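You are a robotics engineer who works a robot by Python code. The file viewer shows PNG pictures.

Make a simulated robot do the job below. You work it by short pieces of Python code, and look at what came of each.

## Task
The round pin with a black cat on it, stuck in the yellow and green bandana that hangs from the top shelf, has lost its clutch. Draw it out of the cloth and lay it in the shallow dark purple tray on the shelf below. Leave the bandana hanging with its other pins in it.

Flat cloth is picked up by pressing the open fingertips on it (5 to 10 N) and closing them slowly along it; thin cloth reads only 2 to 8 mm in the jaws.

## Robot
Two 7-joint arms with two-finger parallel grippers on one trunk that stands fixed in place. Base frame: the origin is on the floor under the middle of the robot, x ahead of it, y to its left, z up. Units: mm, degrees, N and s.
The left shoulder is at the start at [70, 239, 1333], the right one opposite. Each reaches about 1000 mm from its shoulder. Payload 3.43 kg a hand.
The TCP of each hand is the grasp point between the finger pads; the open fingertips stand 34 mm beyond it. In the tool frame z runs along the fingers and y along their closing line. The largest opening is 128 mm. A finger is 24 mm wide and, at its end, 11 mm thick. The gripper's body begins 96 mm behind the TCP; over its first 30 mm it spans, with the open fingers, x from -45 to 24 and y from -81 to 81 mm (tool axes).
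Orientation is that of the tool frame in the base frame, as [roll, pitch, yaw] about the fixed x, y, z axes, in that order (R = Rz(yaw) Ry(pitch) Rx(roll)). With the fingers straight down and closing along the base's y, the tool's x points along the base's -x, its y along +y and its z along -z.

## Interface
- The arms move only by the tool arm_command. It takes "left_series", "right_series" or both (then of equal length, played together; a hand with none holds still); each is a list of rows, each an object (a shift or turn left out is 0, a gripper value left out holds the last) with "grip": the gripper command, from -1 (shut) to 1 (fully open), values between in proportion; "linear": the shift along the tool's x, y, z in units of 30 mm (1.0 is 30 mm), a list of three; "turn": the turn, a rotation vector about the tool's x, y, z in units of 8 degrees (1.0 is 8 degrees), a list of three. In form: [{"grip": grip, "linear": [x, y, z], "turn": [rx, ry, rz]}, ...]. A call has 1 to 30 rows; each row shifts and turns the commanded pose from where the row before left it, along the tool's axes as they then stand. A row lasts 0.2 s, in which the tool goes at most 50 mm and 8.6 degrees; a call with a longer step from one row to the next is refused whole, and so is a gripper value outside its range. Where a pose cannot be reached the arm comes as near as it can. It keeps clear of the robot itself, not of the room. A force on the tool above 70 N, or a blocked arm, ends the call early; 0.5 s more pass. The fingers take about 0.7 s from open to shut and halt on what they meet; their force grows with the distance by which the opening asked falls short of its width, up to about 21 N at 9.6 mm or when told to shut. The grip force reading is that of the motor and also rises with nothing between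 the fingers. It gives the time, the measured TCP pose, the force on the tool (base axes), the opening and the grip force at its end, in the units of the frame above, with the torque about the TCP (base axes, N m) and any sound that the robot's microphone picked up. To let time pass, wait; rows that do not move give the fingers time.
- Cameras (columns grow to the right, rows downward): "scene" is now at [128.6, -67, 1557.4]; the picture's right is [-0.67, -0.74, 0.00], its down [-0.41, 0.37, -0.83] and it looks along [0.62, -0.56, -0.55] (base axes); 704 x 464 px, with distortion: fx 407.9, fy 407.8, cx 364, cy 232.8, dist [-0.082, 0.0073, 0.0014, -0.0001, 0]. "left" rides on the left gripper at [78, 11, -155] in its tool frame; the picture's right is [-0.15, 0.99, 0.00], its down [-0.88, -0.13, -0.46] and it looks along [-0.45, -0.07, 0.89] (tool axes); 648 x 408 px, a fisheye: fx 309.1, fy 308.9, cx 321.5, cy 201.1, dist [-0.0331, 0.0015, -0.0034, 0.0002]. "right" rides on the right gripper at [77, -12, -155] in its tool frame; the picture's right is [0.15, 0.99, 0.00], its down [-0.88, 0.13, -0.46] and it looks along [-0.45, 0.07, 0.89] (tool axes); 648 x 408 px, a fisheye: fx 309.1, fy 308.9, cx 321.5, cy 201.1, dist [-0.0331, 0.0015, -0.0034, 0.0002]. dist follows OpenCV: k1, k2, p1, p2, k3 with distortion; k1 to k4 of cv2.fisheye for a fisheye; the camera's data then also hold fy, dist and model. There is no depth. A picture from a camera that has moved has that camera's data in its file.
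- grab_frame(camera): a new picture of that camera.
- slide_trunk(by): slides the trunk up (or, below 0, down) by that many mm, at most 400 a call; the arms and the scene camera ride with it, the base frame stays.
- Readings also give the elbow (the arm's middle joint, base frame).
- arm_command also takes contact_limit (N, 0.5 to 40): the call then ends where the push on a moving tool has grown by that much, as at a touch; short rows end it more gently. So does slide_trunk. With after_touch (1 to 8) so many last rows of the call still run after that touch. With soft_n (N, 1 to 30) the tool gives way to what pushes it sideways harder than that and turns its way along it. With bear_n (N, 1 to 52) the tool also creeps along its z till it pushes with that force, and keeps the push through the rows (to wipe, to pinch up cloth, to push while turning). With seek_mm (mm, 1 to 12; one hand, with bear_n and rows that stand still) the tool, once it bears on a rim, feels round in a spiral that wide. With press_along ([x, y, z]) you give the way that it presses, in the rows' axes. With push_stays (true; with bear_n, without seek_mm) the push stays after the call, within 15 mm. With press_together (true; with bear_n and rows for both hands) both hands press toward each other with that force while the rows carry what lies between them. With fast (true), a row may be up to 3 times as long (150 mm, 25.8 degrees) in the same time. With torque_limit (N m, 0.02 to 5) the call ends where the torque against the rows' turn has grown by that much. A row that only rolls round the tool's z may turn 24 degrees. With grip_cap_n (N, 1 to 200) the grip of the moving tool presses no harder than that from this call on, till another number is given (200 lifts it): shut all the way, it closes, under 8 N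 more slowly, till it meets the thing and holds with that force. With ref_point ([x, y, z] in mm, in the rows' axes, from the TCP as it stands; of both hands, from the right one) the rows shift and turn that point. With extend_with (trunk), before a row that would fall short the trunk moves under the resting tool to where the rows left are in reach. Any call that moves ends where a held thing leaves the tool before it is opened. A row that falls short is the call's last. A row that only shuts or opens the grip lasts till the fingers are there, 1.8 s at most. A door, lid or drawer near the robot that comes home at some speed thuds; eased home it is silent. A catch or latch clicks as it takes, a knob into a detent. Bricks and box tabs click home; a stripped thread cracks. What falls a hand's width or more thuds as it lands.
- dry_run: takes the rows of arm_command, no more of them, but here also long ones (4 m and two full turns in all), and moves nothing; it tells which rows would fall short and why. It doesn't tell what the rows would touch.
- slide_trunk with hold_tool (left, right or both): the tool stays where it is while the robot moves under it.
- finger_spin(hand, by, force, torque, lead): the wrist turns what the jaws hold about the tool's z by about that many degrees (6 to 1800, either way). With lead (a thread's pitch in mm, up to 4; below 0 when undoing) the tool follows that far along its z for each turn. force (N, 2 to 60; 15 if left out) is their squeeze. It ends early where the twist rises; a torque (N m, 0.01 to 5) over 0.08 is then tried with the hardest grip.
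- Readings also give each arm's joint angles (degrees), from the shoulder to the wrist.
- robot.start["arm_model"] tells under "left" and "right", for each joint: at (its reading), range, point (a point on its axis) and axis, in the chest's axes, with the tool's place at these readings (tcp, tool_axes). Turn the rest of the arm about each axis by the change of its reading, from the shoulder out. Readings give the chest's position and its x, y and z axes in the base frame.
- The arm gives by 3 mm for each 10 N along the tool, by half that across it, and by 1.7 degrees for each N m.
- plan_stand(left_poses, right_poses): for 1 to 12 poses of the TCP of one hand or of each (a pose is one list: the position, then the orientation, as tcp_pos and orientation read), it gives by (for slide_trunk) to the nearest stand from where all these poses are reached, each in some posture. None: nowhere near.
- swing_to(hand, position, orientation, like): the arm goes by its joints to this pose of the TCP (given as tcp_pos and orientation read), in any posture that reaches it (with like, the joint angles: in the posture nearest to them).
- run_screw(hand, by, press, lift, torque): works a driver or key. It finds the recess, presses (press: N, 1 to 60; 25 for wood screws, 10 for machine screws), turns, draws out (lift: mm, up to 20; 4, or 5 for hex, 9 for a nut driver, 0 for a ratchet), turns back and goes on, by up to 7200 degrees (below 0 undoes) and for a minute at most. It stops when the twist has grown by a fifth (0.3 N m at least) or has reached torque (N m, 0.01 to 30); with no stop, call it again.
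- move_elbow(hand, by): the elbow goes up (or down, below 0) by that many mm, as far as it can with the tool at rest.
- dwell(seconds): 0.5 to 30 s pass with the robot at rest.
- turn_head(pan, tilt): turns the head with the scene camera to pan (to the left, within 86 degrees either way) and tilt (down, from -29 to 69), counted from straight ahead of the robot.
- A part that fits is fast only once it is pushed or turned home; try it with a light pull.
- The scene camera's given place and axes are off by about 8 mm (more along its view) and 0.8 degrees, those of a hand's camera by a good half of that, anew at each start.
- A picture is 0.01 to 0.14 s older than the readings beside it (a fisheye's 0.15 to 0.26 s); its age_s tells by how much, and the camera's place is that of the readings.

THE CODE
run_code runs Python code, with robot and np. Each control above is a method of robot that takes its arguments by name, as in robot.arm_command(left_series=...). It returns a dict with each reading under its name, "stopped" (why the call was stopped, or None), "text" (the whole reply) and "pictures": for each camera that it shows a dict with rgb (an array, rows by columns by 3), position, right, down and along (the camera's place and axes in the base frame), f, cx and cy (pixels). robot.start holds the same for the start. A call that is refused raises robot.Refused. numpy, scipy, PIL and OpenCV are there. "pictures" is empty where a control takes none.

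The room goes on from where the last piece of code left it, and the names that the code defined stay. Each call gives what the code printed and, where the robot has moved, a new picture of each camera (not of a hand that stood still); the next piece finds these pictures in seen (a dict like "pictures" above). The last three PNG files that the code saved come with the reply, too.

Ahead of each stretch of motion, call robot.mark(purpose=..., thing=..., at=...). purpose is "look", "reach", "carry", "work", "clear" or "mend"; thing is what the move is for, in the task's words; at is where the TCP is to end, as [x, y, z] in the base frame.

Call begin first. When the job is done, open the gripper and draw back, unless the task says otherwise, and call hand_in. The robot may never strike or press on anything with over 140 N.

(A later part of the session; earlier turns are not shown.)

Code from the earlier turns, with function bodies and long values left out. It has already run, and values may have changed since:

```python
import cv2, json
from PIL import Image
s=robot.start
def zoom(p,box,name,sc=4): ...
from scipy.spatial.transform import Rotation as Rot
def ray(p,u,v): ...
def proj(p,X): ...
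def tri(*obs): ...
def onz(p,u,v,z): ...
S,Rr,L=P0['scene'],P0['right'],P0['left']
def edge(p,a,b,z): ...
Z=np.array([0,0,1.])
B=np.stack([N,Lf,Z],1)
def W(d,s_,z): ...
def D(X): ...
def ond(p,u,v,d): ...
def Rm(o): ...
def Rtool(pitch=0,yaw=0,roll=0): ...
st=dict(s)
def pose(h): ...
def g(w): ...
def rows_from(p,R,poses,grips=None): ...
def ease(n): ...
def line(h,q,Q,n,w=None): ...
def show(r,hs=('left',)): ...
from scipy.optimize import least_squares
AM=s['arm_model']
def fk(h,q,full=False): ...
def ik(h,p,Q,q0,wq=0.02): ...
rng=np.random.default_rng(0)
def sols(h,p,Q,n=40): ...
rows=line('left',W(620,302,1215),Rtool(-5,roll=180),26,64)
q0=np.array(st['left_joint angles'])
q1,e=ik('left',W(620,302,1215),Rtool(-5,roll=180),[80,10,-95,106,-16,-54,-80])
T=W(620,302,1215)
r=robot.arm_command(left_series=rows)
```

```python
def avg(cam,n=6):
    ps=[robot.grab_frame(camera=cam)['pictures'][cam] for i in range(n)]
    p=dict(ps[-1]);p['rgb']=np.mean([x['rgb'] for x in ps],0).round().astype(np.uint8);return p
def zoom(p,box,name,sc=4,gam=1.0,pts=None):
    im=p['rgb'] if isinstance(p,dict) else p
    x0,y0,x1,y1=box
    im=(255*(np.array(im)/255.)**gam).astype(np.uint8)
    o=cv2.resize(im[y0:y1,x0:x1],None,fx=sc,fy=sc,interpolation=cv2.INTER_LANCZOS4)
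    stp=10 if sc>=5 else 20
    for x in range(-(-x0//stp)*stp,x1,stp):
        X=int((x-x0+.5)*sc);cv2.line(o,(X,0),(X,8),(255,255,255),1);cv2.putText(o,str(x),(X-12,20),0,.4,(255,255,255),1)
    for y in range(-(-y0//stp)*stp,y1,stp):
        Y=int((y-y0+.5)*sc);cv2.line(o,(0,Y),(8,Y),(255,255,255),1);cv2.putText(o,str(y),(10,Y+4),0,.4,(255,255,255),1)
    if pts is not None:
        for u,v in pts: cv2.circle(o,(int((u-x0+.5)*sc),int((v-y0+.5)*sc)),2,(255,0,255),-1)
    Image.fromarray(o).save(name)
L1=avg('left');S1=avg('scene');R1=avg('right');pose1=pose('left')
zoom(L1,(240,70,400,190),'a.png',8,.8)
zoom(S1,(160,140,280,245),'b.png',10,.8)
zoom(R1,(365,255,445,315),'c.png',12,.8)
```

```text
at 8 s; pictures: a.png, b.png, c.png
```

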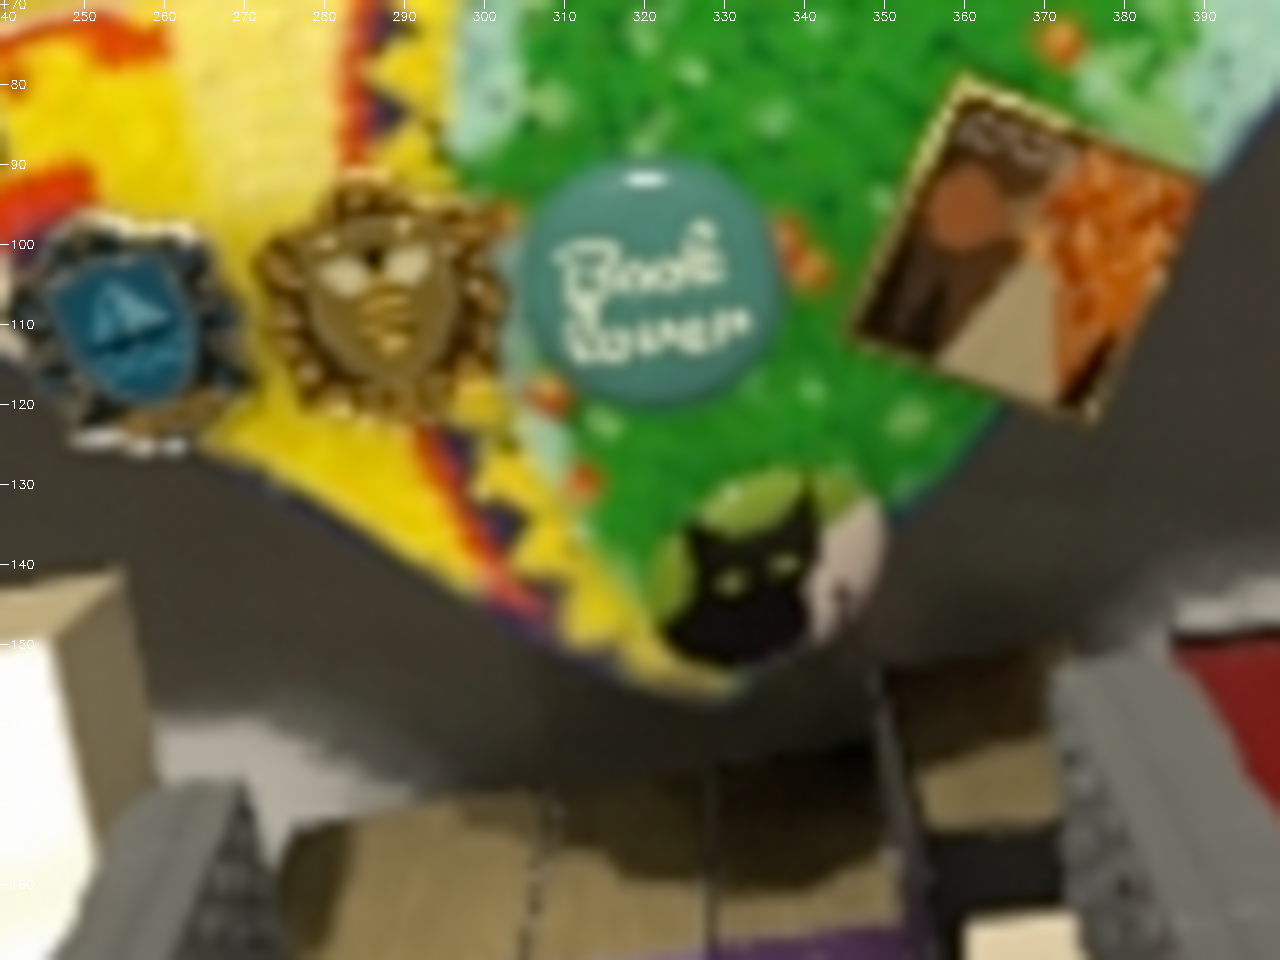

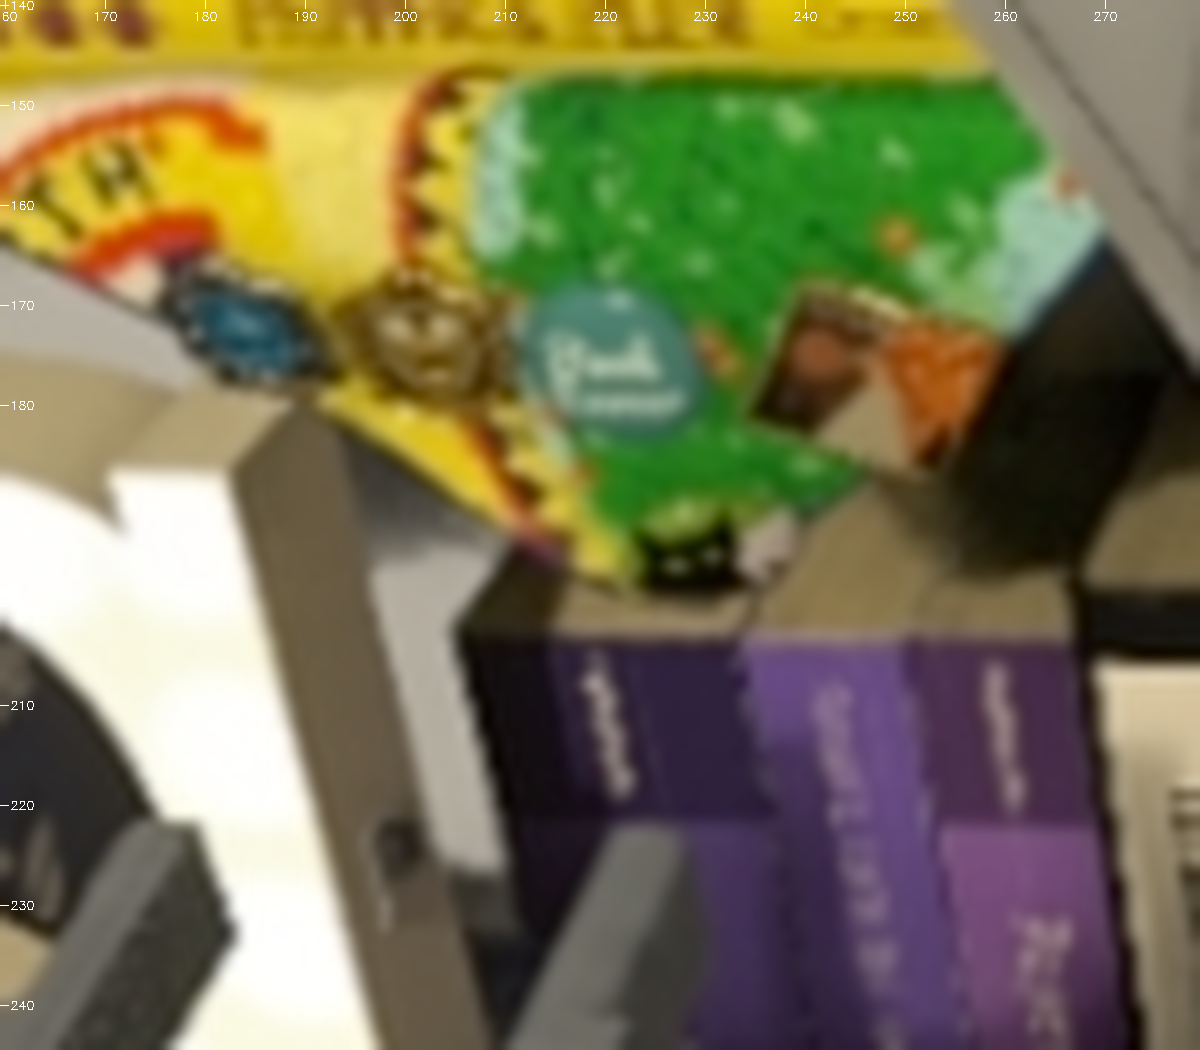

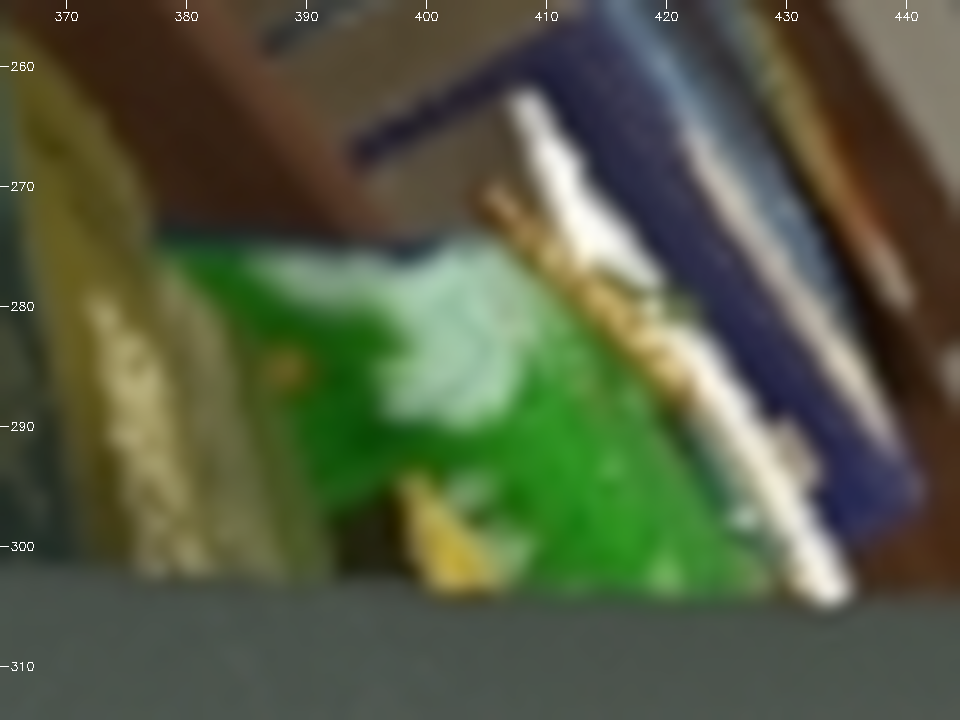

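```python
def zl(x,y,box,sc): return (x/sc+box[0]-.5,y/sc+box[1]-.5)
bl=(240,70);bs=(160,140);br=(365,255)
F={'eyeL':((731,582),(680,565)),'eyeR':((786,565),(713,557)),'sqTL':((963,74),(803,280)),'sqTR':((1203,178),(1008,337)),'sqBL':((845,338),(745,417)),'sqBR':((1096,422),(945,480)),
'or1':((1060,42),(897,236)),'or2':((583,481),(583,470)),'or3':((800,255),(716,353)),'teal':((650,283),(612,362)),'w1':((772,120),(698,264)),'w2':((693,72),(640,240))}
for k,(a_,b_) in F.items():
    X,e=tri((L1,*zl(*a_,bl,8)),(S1,*zl(*b_,bs,10)));print(k,D(X),e)
for k,c_ in [('sqTR',(490,190)),('sqTL',(690,400))]:
    X,e=tri((L1,*zl(*F[k][0],bl,8)),(R1,*zl(*c_,br,12)));print(k,'LR',D(X),e)
X,e=tri((L1,*zl(780,470,bl,8)),(R1,*zl(660,295,br,12)));print('cat top',D(X),e)
p,R=pose1
tips=[p+R@np.array([x,y,34]) for x in(-8,8) for y in(-32.15,32.15)]
print(proj(L1,tips),proj(S1,tips))
zoom(L1,(230,130,430,250),'a.png',6,.7,proj(L1,tips))
zoom(S1,(130,210,250,300),'b.png',10,.7,proj(S1,tips))
rim=[(651,590),(665,548),(700,505),(740,481),(790,468),(835,473),(870,497),(885,540),(872,590),(838,630),(790,655),(730,666),(685,655),(660,630)]
def circ(x):
    c=x[:3];n=np.array([np.cos(x[3])*np.cos(x[4]),np.cos(x[3])*np.sin(x[4]),np.sin(x[3])]);return B@c,B@n
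def rimres(x,p,uvs):
    c,n=circ(x);out=[]
    for u,v in uvs:
        o,d=ray(p,u,v);X=o+d*((c-o)@n)/(d@n);out.append(np.linalg.norm(X-c)-x[5])
    return out
rim1=[zl(*q,bl,8) for q in rim]
for d0 in(730,740):
  for p0 in (.4,-.9):
    rr=least_squares(lambda x:rimres(x,L1,rim1)+[x[0]-d0],[d0,300,1230,p0,0,14]);print(rr.x[:3],np.degrees(rr.x[3:5]),rr.x[5],np.std(rr.fun))
```

```text
eyeL [ 734.5  297.1 1227.4] [np.float64(4.0), np.float64(4.0)]
eyeR [ 734.3  290.9 1228.8] [np.float64(4.3), np.float64(4.3)]
sqTL [ 730.5  264.7 1281.9] [np.float64(4.8), np.float64(4.8)]
sqTR [ 742.3  236.8 1266.7] [np.float64(4.2), np.float64(4.2)]
sqBL [ 736.9  281.2 1253.7] [np.float64(4.9), np.float64(4.9)]
sqBR [ 744.1  252.2 1239.1] [np.float64(4.0), np.float64(4.0)]
or1 [ 741.9  252.  1284.6] [np.float64(4.9), np.float64(4.9)]
or2 [ 742.5  313.4 1240.7] [np.float64(4.9), np.float64(4.9)]
or3 [ 740.3  285.1 1263.7] [np.float64(5.2), np.float64(5.2)]
teal [ 738.6  302.4 1262.8] [np.float64(5.2), np.float64(5.2)]
w1 [ 742.1  286.1 1279.3] [np.float64(5.1), np.float64(5.1)]
w2 [ 738.6  293.8 1285.6] [np.float64(4.6), np.float64(4.6)]
sqTR LR [ 750.4  230.8 1261.5] [np.float64(2.2), np.float64(2.2)]
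sqTL LR [ 741.5  260.6 1278.8] [np.float64(0.5), np.float64(0.5)]
cat top [ 745.4  286.8 1234.2] [np.float64(0.5), np.float64(0.5)]
[[274.37789638 195.25319819]
 [368.73542685 182.50418967]
 [269.36104271 173.73333991]
 [366.60395165 160.12979506]] [[190.31273887 232.22570343]
 [230.0817875  233.19628644]
 [187.62751372 224.10863999]
 [227.9781464  225.01568531]]
[ 729.99943074  290.04783971 1225.88162716] [29.40402789 17.22804077] 13.952953909626642 0.10155669764876511
[ 729.99950464  290.31289241 1226.54373937] [-49.89591952 -24.01135137] 13.945332654358435 0.09473534508463191
[ 739.99940979  290.02830378 1223.93443543] [29.40402796 17.22804083] 14.466368731364321 0.10529359186708767
[ 739.99948642  290.30310942 1224.6209108 ] [-49.89591914 -24.01135292] 14.45846706406631 0.09822123987557758
at 8 s; pictures: a.png, b.png
```

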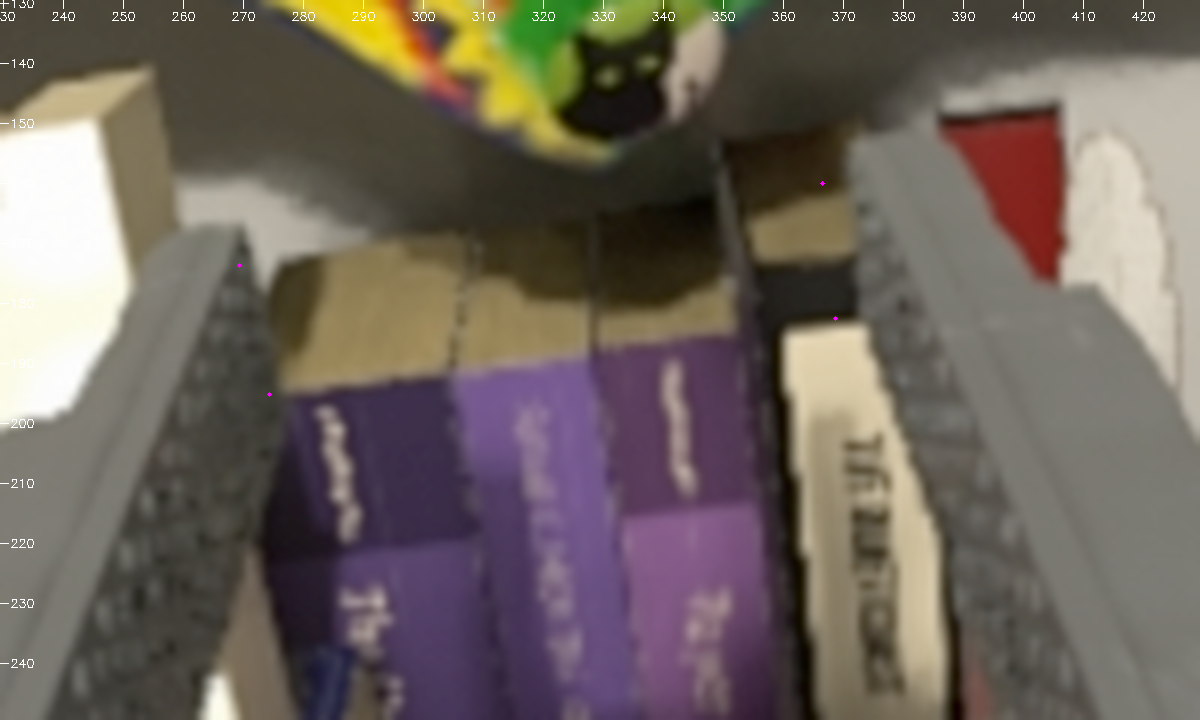

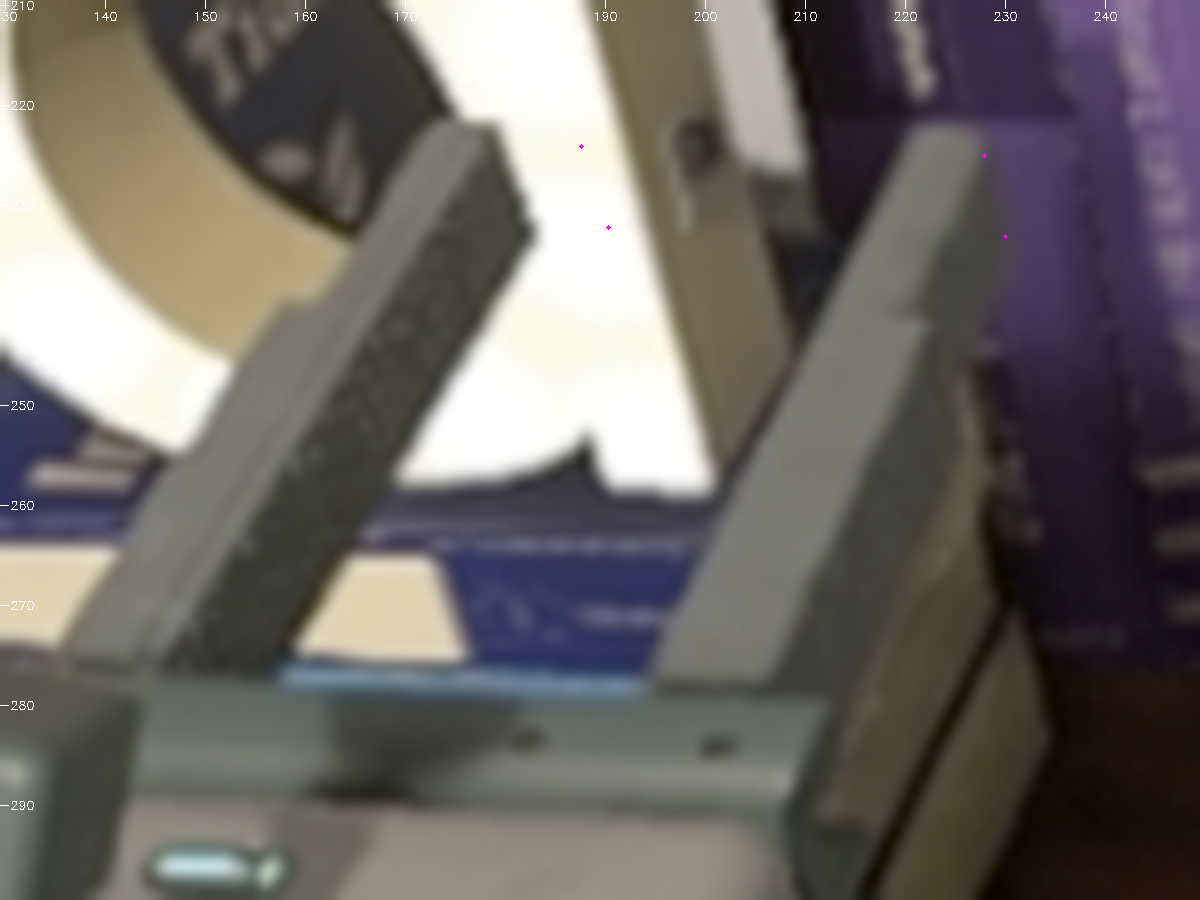

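```python
Q=Rtool(-22,14,180);C=W(738,292,1225);T=C-Q[:,2]*(34+35)
rows=line('left',T,Q,7,42)
dr=robot.dry_run(left_series=rows+[{'linear':[0,0,1.4]}])['text'];print(dr)
print(ik('left',T,Q,st['left_joint angles']))
if dr.startswith('every'):
    robot.mark(purpose='reach',thing='round pin with a black cat',at=T.tolist())
    r=robot.arm_command(left_series=rows);show(r);print(D(T))
    L2=avg('left');S2=avg('scene');R2=avg('right');pose2=pose('left')
    zoom(L2,(240,90,400,210),'a.png',8,.8)
    zoom(S2,(160,140,280,245),'b.png',10,.8)
    zoom(R2,(380,240,480,315),'c.png',12,.8)
```

```text
every row is in reach
(array([  76.11026763,   -7.56559667, -108.68123874,   82.16174649,
        -42.46381527,  -73.62883938,  -62.08490916]), np.float64(0.005410392705540848))
t 9.5 stopped None
left tcp(d,s,z) [ 677.6  275.7 1197.8] tip [ 708.2  283.4 1210.5] z [0.9   0.225 0.373] y [ 0.242 -0.97   0.002] F [0.6 0.6 0.5] w 42.2 gf 0.1 [74.8, -7.3, -106.7, 82.7, -43.6, -72.7, -64.0]
left joints allow a turn about the tool's z of: [140.0, -240.0]
[ 675.9  276.5 1199.2]
at 9 s; pictures: scene, left, a.png, b.png, c.png
```

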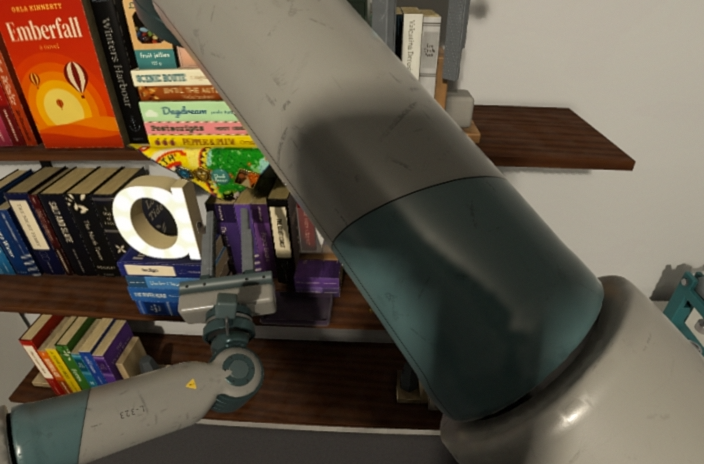

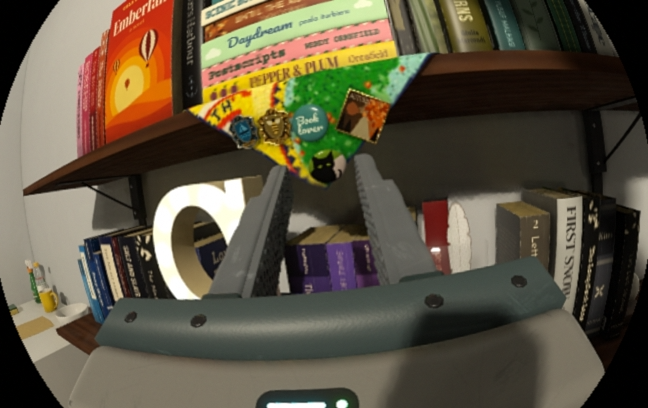

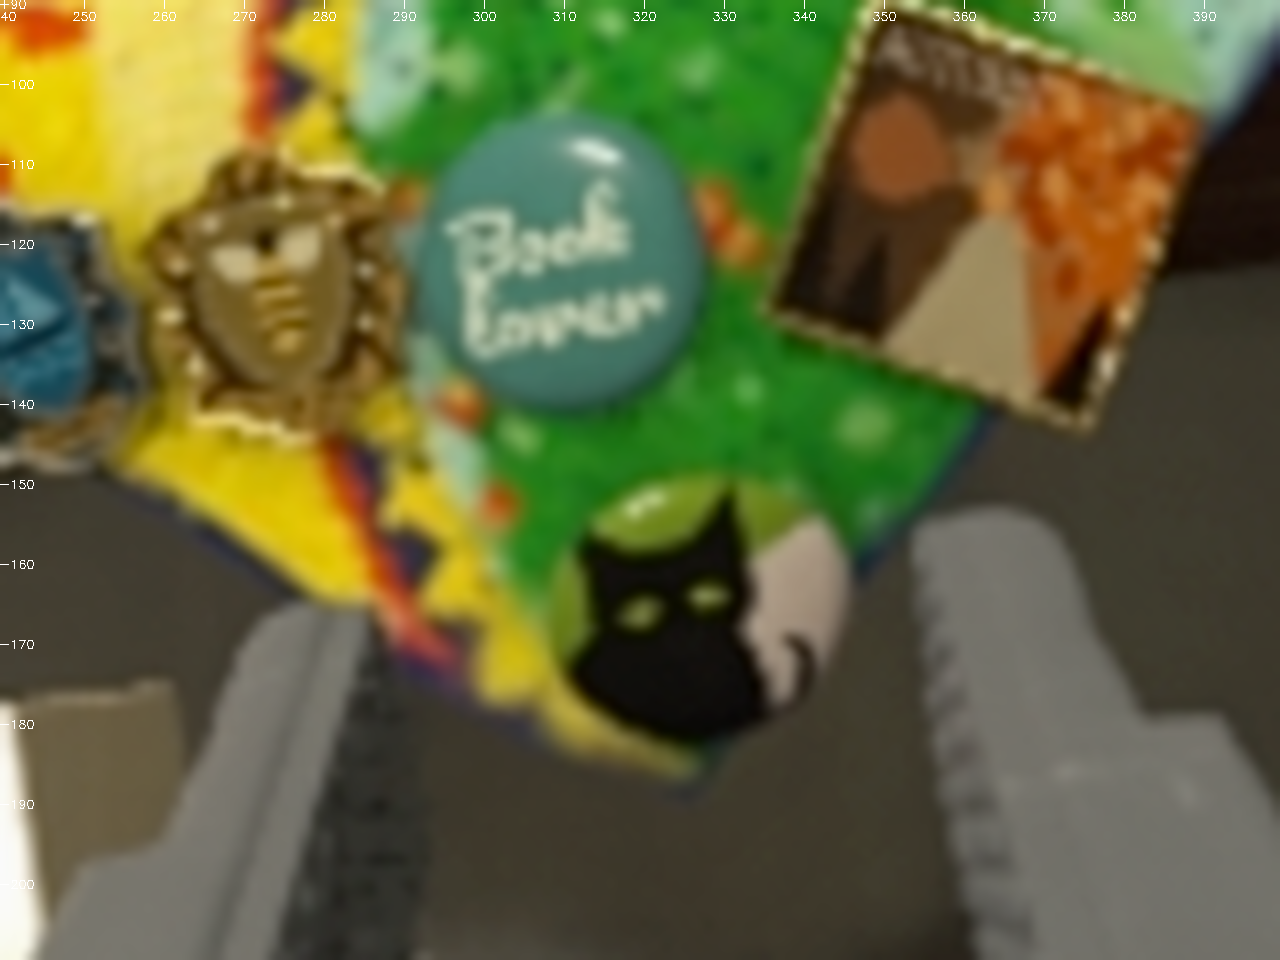

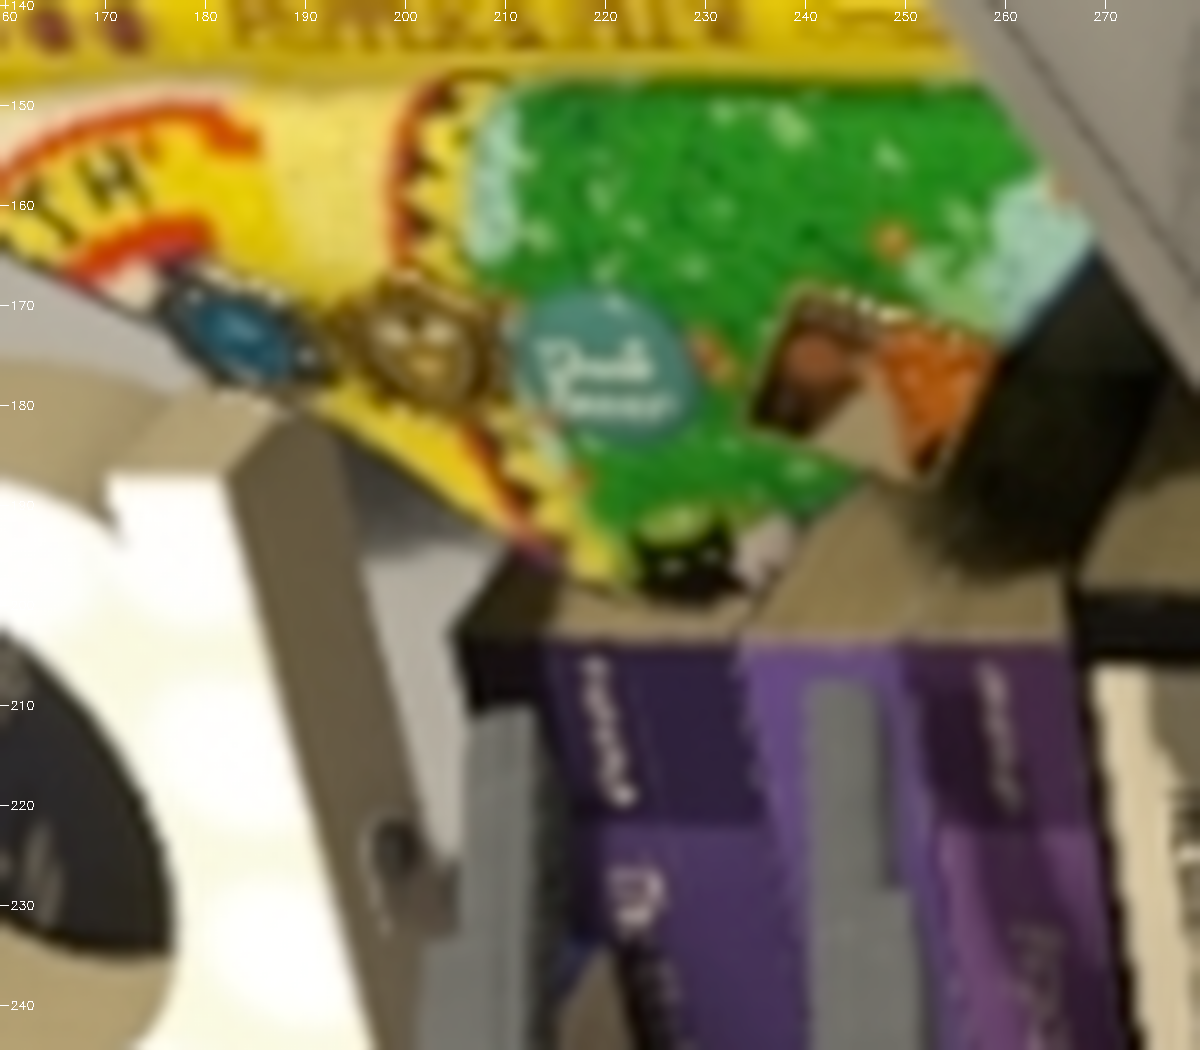

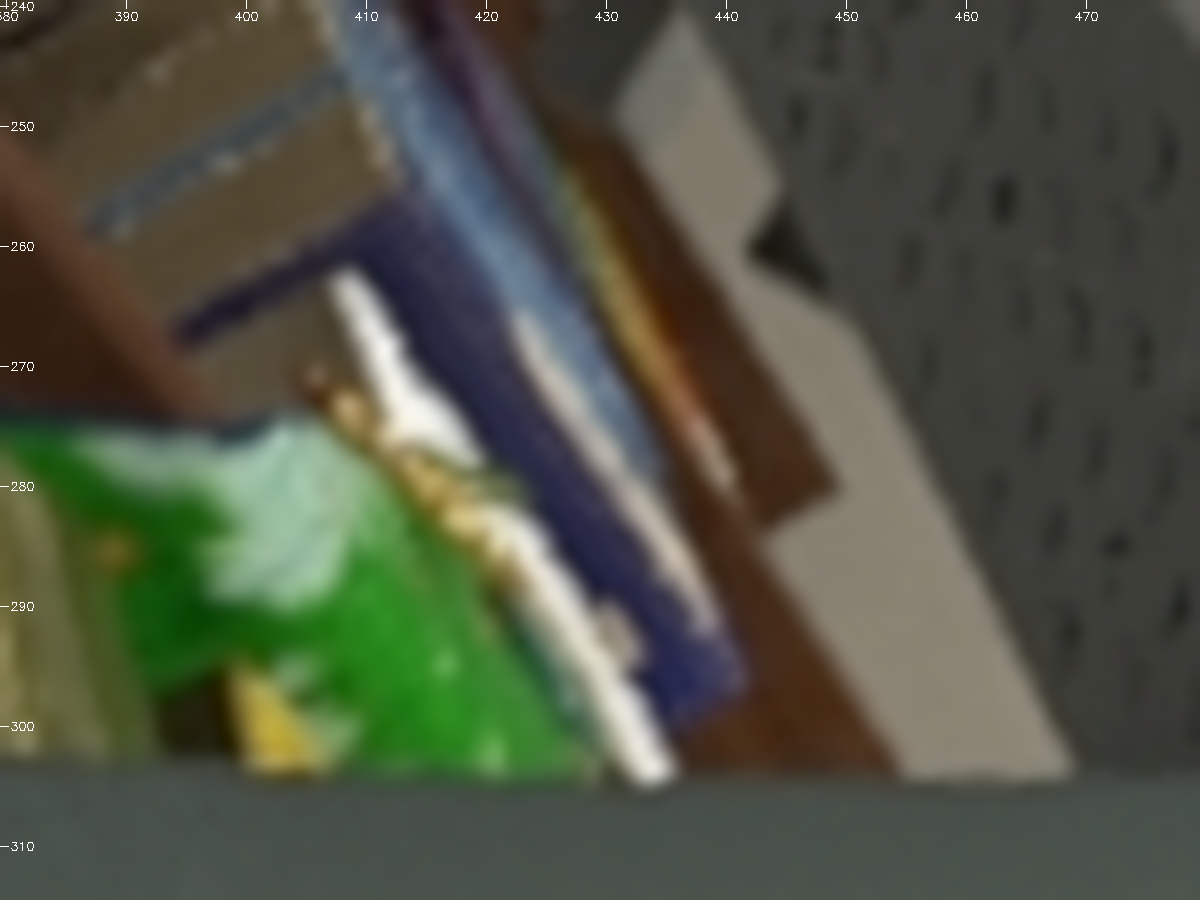

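```python
def ortho(p,d,s0,s1,z0,z1,res):
    ss=np.arange(s1,s0,-res);zz=np.arange(z1,z0,-res);SS,ZZ=np.meshgrid(ss,zz)
    X=np.stack([np.full(SS.size,d),SS.ravel(),ZZ.ravel()],1)@B.T
    uv=proj(p,X).reshape(*SS.shape,2).astype(np.float32)
    return cv2.remap(p['rgb'],uv[...,0],uv[...,1],cv2.INTER_CUBIC),uv
def samp(uv,x,y): return cv2.getRectSubPix(uv[...,0].copy(),(1,1),(float(x),float(y)))[0,0],cv2.getRectSubPix(uv[...,1].copy(),(1,1),(float(x),float(y)))[0,0]
def match(A,Bi,x,y,h,sr):
    if min(x,y)<h+sr or x+h+sr>=A.shape[1] or y+h+sr>=A.shape[0]: return None
    m=cv2.matchTemplate(Bi[y-h-sr:y+h+sr+1,x-h-sr:x+h+sr+1],A[y-h:y+h+1,x-h:x+h+1],cv2.TM_CCOEFF_NORMED)
    j,i=np.unravel_index(m.argmax(),m.shape)
    if min(i,j)==0 or max(i,j)==2*sr: return None
    dx=.5*(m[j,i-1]-m[j,i+1])/(m[j,i-1]-2*m[j,i]+m[j,i+1]);dy=.5*(m[j-1,i]-m[j+1,i])/(m[j-1,i]-2*m[j,i]+m[j+1,i])
    return x+i-sr+dx,y+j-sr+dy,m[j,i]
cams={'L1':L1,'L2':L2,'S1':S1,'S2':S2}
tracks=[]
for reg,h,sr in [((742,170,470,1190,1335,.4),14,35),((785,150,700,1290,1460,.8),12,30)]:
    O={k:ortho(p,*reg) for k,p in cams.items()}
    if reg[0]==742: Image.fromarray(np.vstack([O[k][0] for k in('L1','L2','S2')])).save('a.png')
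    cs=cv2.goodFeaturesToTrack(cv2.cvtColor(O['L1'][0],cv2.COLOR_RGB2GRAY),150,.01,12,blockSize=9)[:,0].astype(int)
    for x,y in cs:
        t={'L1':samp(O['L1'][1],x,y)}
        for k in('L2','S1','S2'):
            m=match(O['L1'][0],O[k][0],x,y,h,sr)
            if m and m[2]>(.88 if k=='L2' else .8):
                uv=samp(O[k][1],m[0],m[1])
                if uv[1]>10: t[k]=uv
        if len(t)>=3 and t['L1'][1]>10: tracks.append(t)
    print(len(tracks))
def adj(p,x):
    A=np.stack([p['right'],p['down'],p['along']],1);A2=A@Rot.from_rotvec(np.radians(x[3:6])).as_matrix()
    q=dict(p);q['position']=p['position']+A@x[:3];q['right'],q['down'],q['along']=A2.T;return q
def nrm(p,uv):
    o,d=ray(p,*uv);return np.array([d@p['right'],d@p['down'],d@p['along']])
zoom(L2,(265,145,385,225),'b.png',10,.55)
zoom(S2,(170,200,290,330),'c.png',8,.7)
```

```text
65
125
at 9 s; pictures: a.png, b.png, c.png
```

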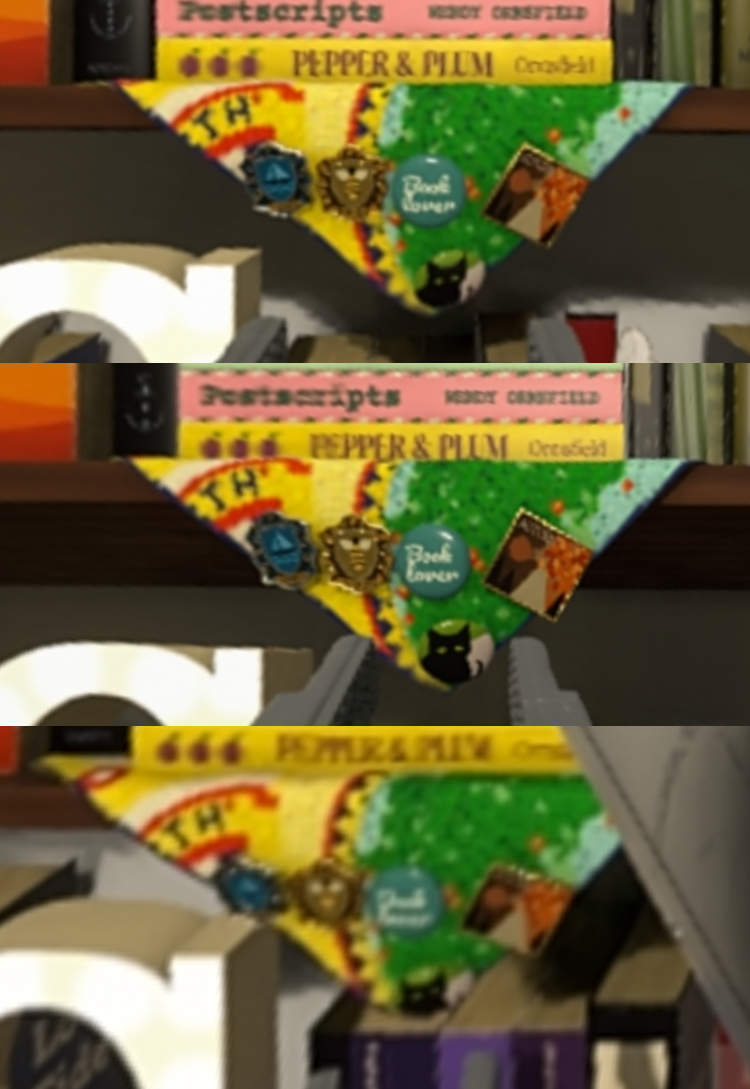

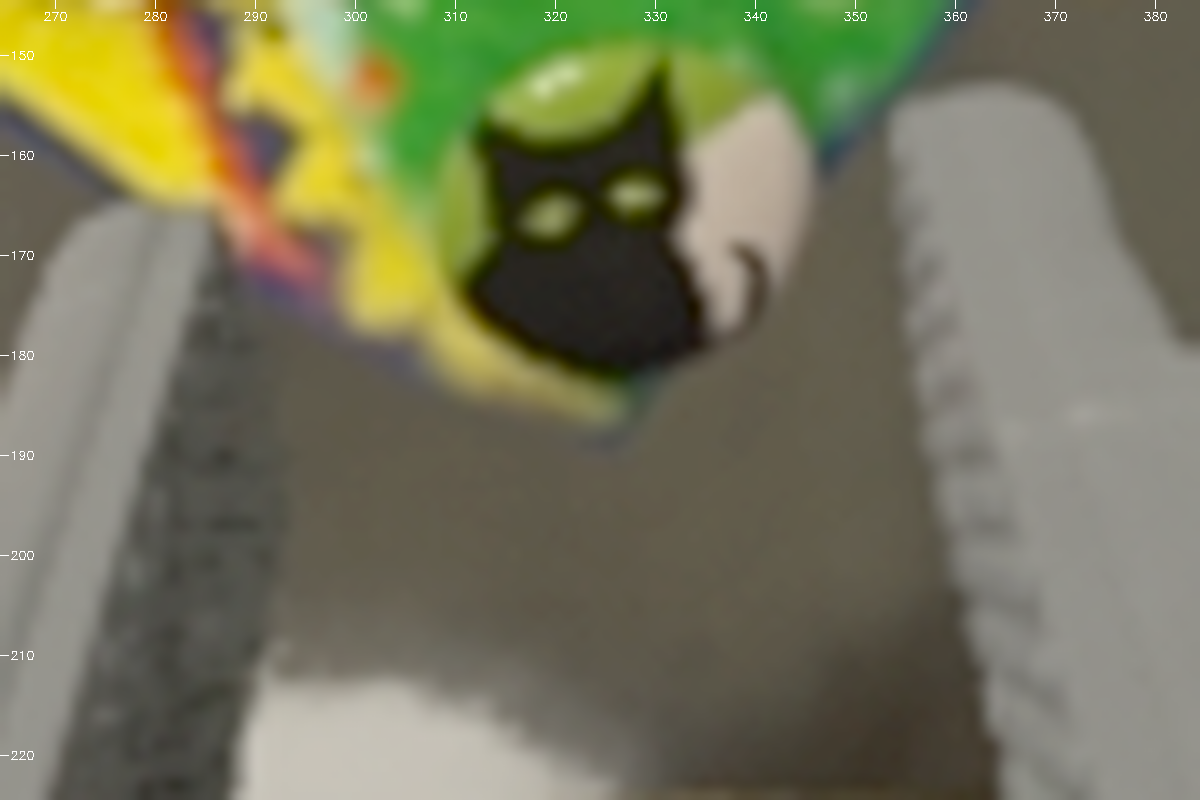

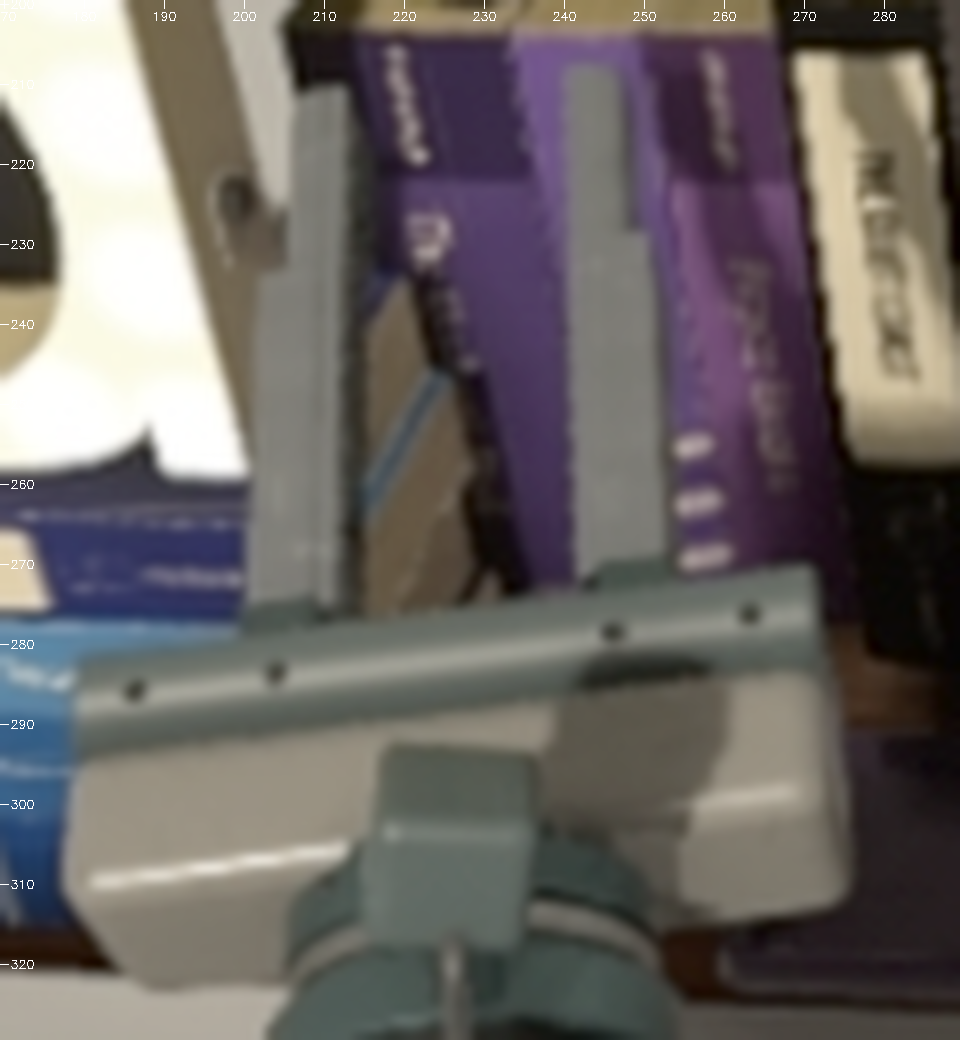

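```python
pose0=(np.array(s['left_tcp_pos']),Rm(s['left_orientation']))
cams['L0']=L
poses={'0':pose0,'1':pose1,'2':pose2};wid={'0':128,'1':64.3,'2':42.2}
# cam, sx, sy, uv, sigma
tipobs=[('L1',1,-1,(269.8,167.3),.7),('L1',-1,-1,(276.3,194.8),1.2),('L1',1,1,(371,153.3),.7),('L1',-1,1,(373.5,183),2),
('L2',1,-1,(286.3,164.5),1),('L2',1,1,(353.3,155),.7),('L2',-1,-1,(293,193),2),('L0',1,-1,(226,174),1.2),('L0',1,1,(420,148),1.2),
('S1',1,-1,(178.8,221.6),.6),('S1',-1,-1,(183,232.7),.8),('S1',1,1,(221.7,221.6),.8),('S2',1,-1,(213,210),.6),('S2',1,1,(240.1,207.5),.6)]
scr=[('L2',i,uv) for i,uv in enumerate([(131.5,317),(198.5,320.5),(434,301),(518.5,281)])]+[('S2',i,zl(*q,(170,200),8)) for i,q in enumerate([(136,691),(276,673),(613,632),(750,614)])]+[('S1',2,zl(527,740,(130,210),10)),('S1',3,zl(718,747,(130,210),10))]
def BA():
    keys=[k for k in cams if k!='L0']
    nn={k:np.array([nrm(cams[k],t[k]) if k in t else [0,0,1] for t in tracks]) for k in keys}
    mk={k:np.array([k in t for t in tracks],float) for k in keys}
    def cam(x,k):
        b=x[0:6] if k[0]=='L' else x[6:12]
        if k in keys: i=keys.index(k);b=b+x[19+6*i:25+6*i]
        return adj(cams[k],b)
    def f(x,ret=False):
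        cc={k:cam(x,k) for k in cams};A=0;b=0;Ms={}
        for k in keys:
            p=cc[k];d=nn[k]@np.stack([p['right'],p['down'],p['along']]);d/=np.linalg.norm(d,axis=1)[:,None]
            M=(np.eye(3)-d[:,:,None]*d[:,None,:])*mk[k][:,None,None];Ms[k]=M;w=1 if k[0]=='L' else .25
            A=A+w*M;b=b+w*M@p['position']
        X=np.linalg.solve(A,b[...,None])[...,0];res=[]
        for k in keys:
            v=X-cc[k]['position'];res.append((np.einsum('nij,nj->ni',Ms[k],v)/np.linalg.norm(v,axis=1)[:,None]*cc[k]['f']/.4).ravel())
        r2=[]
        for k,sx,sy,uv,sg in tipobs:
            p,R=poses[k[1]];r2.append((proj(cc[k],p+R@[sx*(11+x[12]),sy*(wid[k[1]]/2+x[13]),34+x[18]])[0]-uv)/sg)
        for k,i,uv in scr:
            p,R=poses[k[1]];y=[-x[16],-x[17],x[17],x[16]][i];r2.append((proj(cc[k],p+R@[x[14],y,x[15]])[0]-uv)/.7)
        pri=np.r_[x[:3]/3,x[3:6]/.35,x[6:9]/6,x[9:12]/.6,x[12]/1,x[13]/.7,x[18]/.5,(x[19:].reshape(-1,6)/[.3,.3,.3,.06,.06,.06]).ravel()]
        if ret: return cc,X,np.concatenate(res),np.array(r2)
        return np.r_[np.concatenate(res),np.ravel(r2),pri]
    x0=np.zeros(19+6*len(keys));x0[14:18]=[22,-85,58,32]
    r=least_squares(f,x0,loss='soft_l1');print(r.x.round(2));return f(r.x,True)+(r.x,)
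cc,X,res,r2,xb=BA();print(np.median(abs(res[res!=0])),r2.round(1).tolist())
b2=(240,90)
F2={'eyeL':(640,612),'eyeR':(707,597),'sqTR':(1205,118),'sqBL':(762,315),'sqBR':(1090,433),'or2':(499,504),'or3':(727,225),'w1':(697,70),'teal':(563,262)}
for k,v in F2.items():
    x,e=tri((cc['L1'],*zl(*F[k][0],bl,8)),(cc['L2'],*zl(*v,b2,8)),(cc['S1'],*zl(*F[k][1],bs,10)));print(k,D(x),e,'tool',(pose2[1].T@(x-pose2[0])).round(1))
for k,u,v in [('spot',(907,421),(863,427)),('dot',(812,387),(749,389)),('tip',(722,703),(688,801)),('edge',(897,488),(873,517)),('red',(535,613),(455,675)),('yg',(735,686),(697,768))]:
    x,e=tri((cc['L1'],*zl(*u,bl,8)),(cc['L2'],*zl(*v,b2,8)));print(k,D(x),e,'tool',(pose2[1].T@(x-pose2[0])).round(1))
rim2=[zl(*q,(265,145),10) for q in [(437,215),(450,155),(485,105),(540,65),(600,47),(660,43),(720,55),(775,95),(805,150),(810,200),(795,260),(760,315),(705,353),(625,377),(560,367),(500,333),(455,280)]]
rr=least_squares(lambda x:rimres(x,cc['L1'],rim1)+rimres(x,cc['L2'],rim2),[740,300,1230,.4,.2,14]);print(rr.x[:3],np.degrees(rr.x[3:5]),rr.x[5],np.std(rr.fun))
c,n=circ(rr.x);print('tool',pose2[1].T@(c-pose2[0]),pose2[1].T@n)
for x in sorted([D(x).tolist() for x in X],key=lambda a:a[2]):
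    if x[2]<1275: print(x)
```

```text
[-1.2000e+00  8.6000e-01  2.8800e+00 -3.0000e-01 -0.0000e+00 -3.8000e-01
  1.3800e+00 -1.3400e+00  1.4410e+01 -3.4000e-01  2.9000e-01  1.2000e-01
 -5.1000e-01  6.0000e-01  2.3510e+01 -1.0433e+02  5.3070e+01  2.9160e+01
 -4.0000e-02 -3.4000e-01  7.0000e-02  3.1000e-01 -3.0000e-02 -9.0000e-02
 -3.0000e-02  1.9000e-01  1.6000e-01 -2.6000e-01 -1.0000e-02  6.0000e-02
  2.0000e-02 -2.0000e-02 -1.0000e-02  5.0000e-02 -0.0000e+00 -1.0000e-02
 -1.0000e-02  2.0000e-02  1.0000e-02 -3.0000e-02 -0.0000e+00  1.0000e-02
  1.0000e-02]
0.0947585510138294 [[0.1, -1.3], [0.0, 0.3], [0.1, -0.6], [0.0, -0.1], [0.6, 1.4], [0.7, 2.8], [-0.2, 0.8], [1.0, -2.5], [-0.2, -1.6], [1.2, -0.2], [0.4, -0.5], [0.1, 0.9], [-0.6, 1.0], [0.0, 0.3], [-0.8, 0.6], [0.2, 0.6], [-0.0, -0.6], [-0.9, -0.2], [-0.5, 0.2], [-0.4, 0.2], [0.1, -0.1], [0.2, 0.0], [0.1, -0.5], [-0.0, -0.5]]
eyeL [ 750.8  297.4 1218. ] [np.float64(0.4), np.float64(0.3), np.float64(0.6)] tool [-9.7 -3.3 78.3]
eyeR [ 751.7  291.  1219. ] [np.float64(0.2), np.float64(0.2), np.float64(0.2)] tool [-8.5  3.2 78. ]
sqTR [ 755.   235.4 1259.6] [np.float64(0.4), np.float64(0.2), np.float64(0.3)] tool [32.8 58.  83.7]
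sqBL [ 751.   280.9 1245.8] [np.float64(0.3), np.float64(0.4), np.float64(0.2)] tool [17.5 12.9 85.1]
sqBR [ 759.1  251.3 1230.6] [np.float64(0.4), np.float64(0.5), np.float64(0.3)] tool [ 3.1 43.5 80.1]
or2 [ 758.6  313.9 1231.6] [np.float64(0.0), np.float64(0.1), np.float64(0.1)] tool [ -1.4 -17.4  94.1]
or3 [ 754.2  284.6 1256. ] [np.float64(0.2), np.float64(0.2), np.float64(0.4)] tool [25.5 10.  92.7]
w1 [ 754.2  285.3 1272.4] [np.float64(0.1), np.float64(0.1), np.float64(0.2)] tool [40.6  9.4 98.9]
teal [ 753.   302.1 1255. ] [np.float64(0.1), np.float64(0.5), np.float64(0.4)] tool [23.4 -7.3 95.1]
spot [ 757.8  274.1 1233.9] [np.float64(0.0), np.float64(0.0)] tool [ 4.6 21.  85.3]
dot [ 757.3  285.1 1239.4] [np.float64(0.1), np.float64(0.1)] tool [ 8.9 10.3 89.3]
tip [ 772.8  301.6 1197.7] [np.float64(0.2), np.float64(0.2)] tool [-36.9  -2.1  91.5]
edge [ 764.4  275.9 1224.9] [np.float64(0.2), np.float64(0.2)] tool [-6.3 20.9 88.3]
red [ 763.6  323.  1214.8] [np.float64(0.4), np.float64(0.4)] tool [-19.6 -25.   94.4]
yg [ 769.   299.3 1201. ] [np.float64(0.2), np.float64(0.2)] tool [-32.3  -0.8  88.8]
[ 756.85282236  293.00193012 1217.7880205 ] [28.9042062  18.44346488] 15.247005003243038 0.18057251098234073
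tool [-11.69949426   2.43438451  82.68073475] [ 0.12306057 -0.06720989  0.99012066]
[781.0, 413.6, 1207.3]
[762.5, 287.7, 1208.7]
[759.6, 317.4, 1212.8]
[753.9, 306.3, 1213.9]
[760.5, 284.8, 1214.0]
[755.6, 289.9, 1218.1]
[758.7, 318.6, 1218.7]
[758.4, 322.8, 1222.6]
[757.4, 280.8, 1224.2]
[751.7, 287.6, 1226.5]
[748.3, 298.6, 1227.7]
[758.3, 321.5, 1228.0]
[758.3, 326.2, 1232.6]
[756.2, 257.2, 1234.4]
[758.3, 321.6, 1236.8]
[753.3, 268.5, 1240.7]
[757.5, 328.4, 1242.1]
[755.7, 325.0, 1246.7]
[755.1, 345.1, 1247.2]
[750.7, 302.9, 1248.2]
[750.3, 296.8, 1248.7]
[750.7, 291.5, 1249.1]
[755.0, 351.4, 1250.6]
[753.5, 241.9, 1254.0]
[749.6, 294.8, 1255.7]
[749.8, 308.6, 1256.4]
[749.5, 301.8, 1256.5]
[752.5, 323.6, 1257.0]
[751.5, 333.4, 1261.1]
[749.6, 295.2, 1261.1]
[751.4, 360.9, 1261.3]
[751.1, 339.5, 1261.9]
[750.2, 344.7, 1265.7]
[748.0, 352.5, 1267.2]
[750.3, 338.6, 1267.4]
[752.5, 302.3, 1267.9]
[759.6, 386.8, 1268.2]
[748.0, 356.4, 1270.1]
[748.3, 361.5, 1270.5]
[754.6, 380.5, 1271.4]
[754.3, 324.7, 1274.0]
[751.9, 335.0, 1274.8]
[749.7, 364.9, 1274.8]
at 9 s; pictures: none, as the robot has not moved
```

```python
Cpin,npin=c,n
Q=Rtool(-28,18,180);T=Cpin-Q[:,2]*(34-3.5)-Q[:,0]*1.0
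rows=line('left',T,Q,8)
dr=robot.dry_run(left_series=rows)['text'];print(dr)
if dr.startswith('every'):
    robot.mark(purpose='reach',thing='round pin with a black cat',at=T.tolist())
    r=robot.arm_command(left_series=rows,contact_limit=4);show(r);print(D(T))
    L3=avg('left');S3=avg('scene');R3=avg('right');pose3=pose('left')
    print('pin in tool',pose3[1].T@(Cpin-pose3[0]))
    def ring(c,n,r_=15.25):
        u=np.cross(n,Z);u/=np.linalg.norm(u);v=np.cross(n,u);return [c+r_*(u*np.cos(t)+v*np.sin(t)) for t in np.linspace(0,2*np.pi,24,endpoint=False)]
    zoom(L3,(250,120,400,240),'a.png',8,.7,proj(adj(L3,xb[:6]),ring(Cpin,npin)))
    zoom(S3,(185,155,285,235),'b.png',10,.8)
    zoom(R3,(380,240,480,315),'c.png',12,.7)
```

```text
every row is in reach
t 12.2 stopped None
left tcp(d,s,z) [ 732.1  284.7 1205. ] tip [ 760.6  293.9 1221.1] z [0.839 0.27  0.473] y [ 0.308 -0.951 -0.002] F [-0.3 -0.7 -0.1] w 42.2 gf 0.1 [72.6, -15.7, -106.5, 62.3, -50.1, -70.3, -56.0]
left joints allow a turn about the tool's z of: [130.0, -240.0]
[ 731.7  284.8 1202.6]
pin in tool [-1.07113638 -0.25337725 29.05863966]
at 12 s; pictures: scene, left, a.png, b.png, c.png
```

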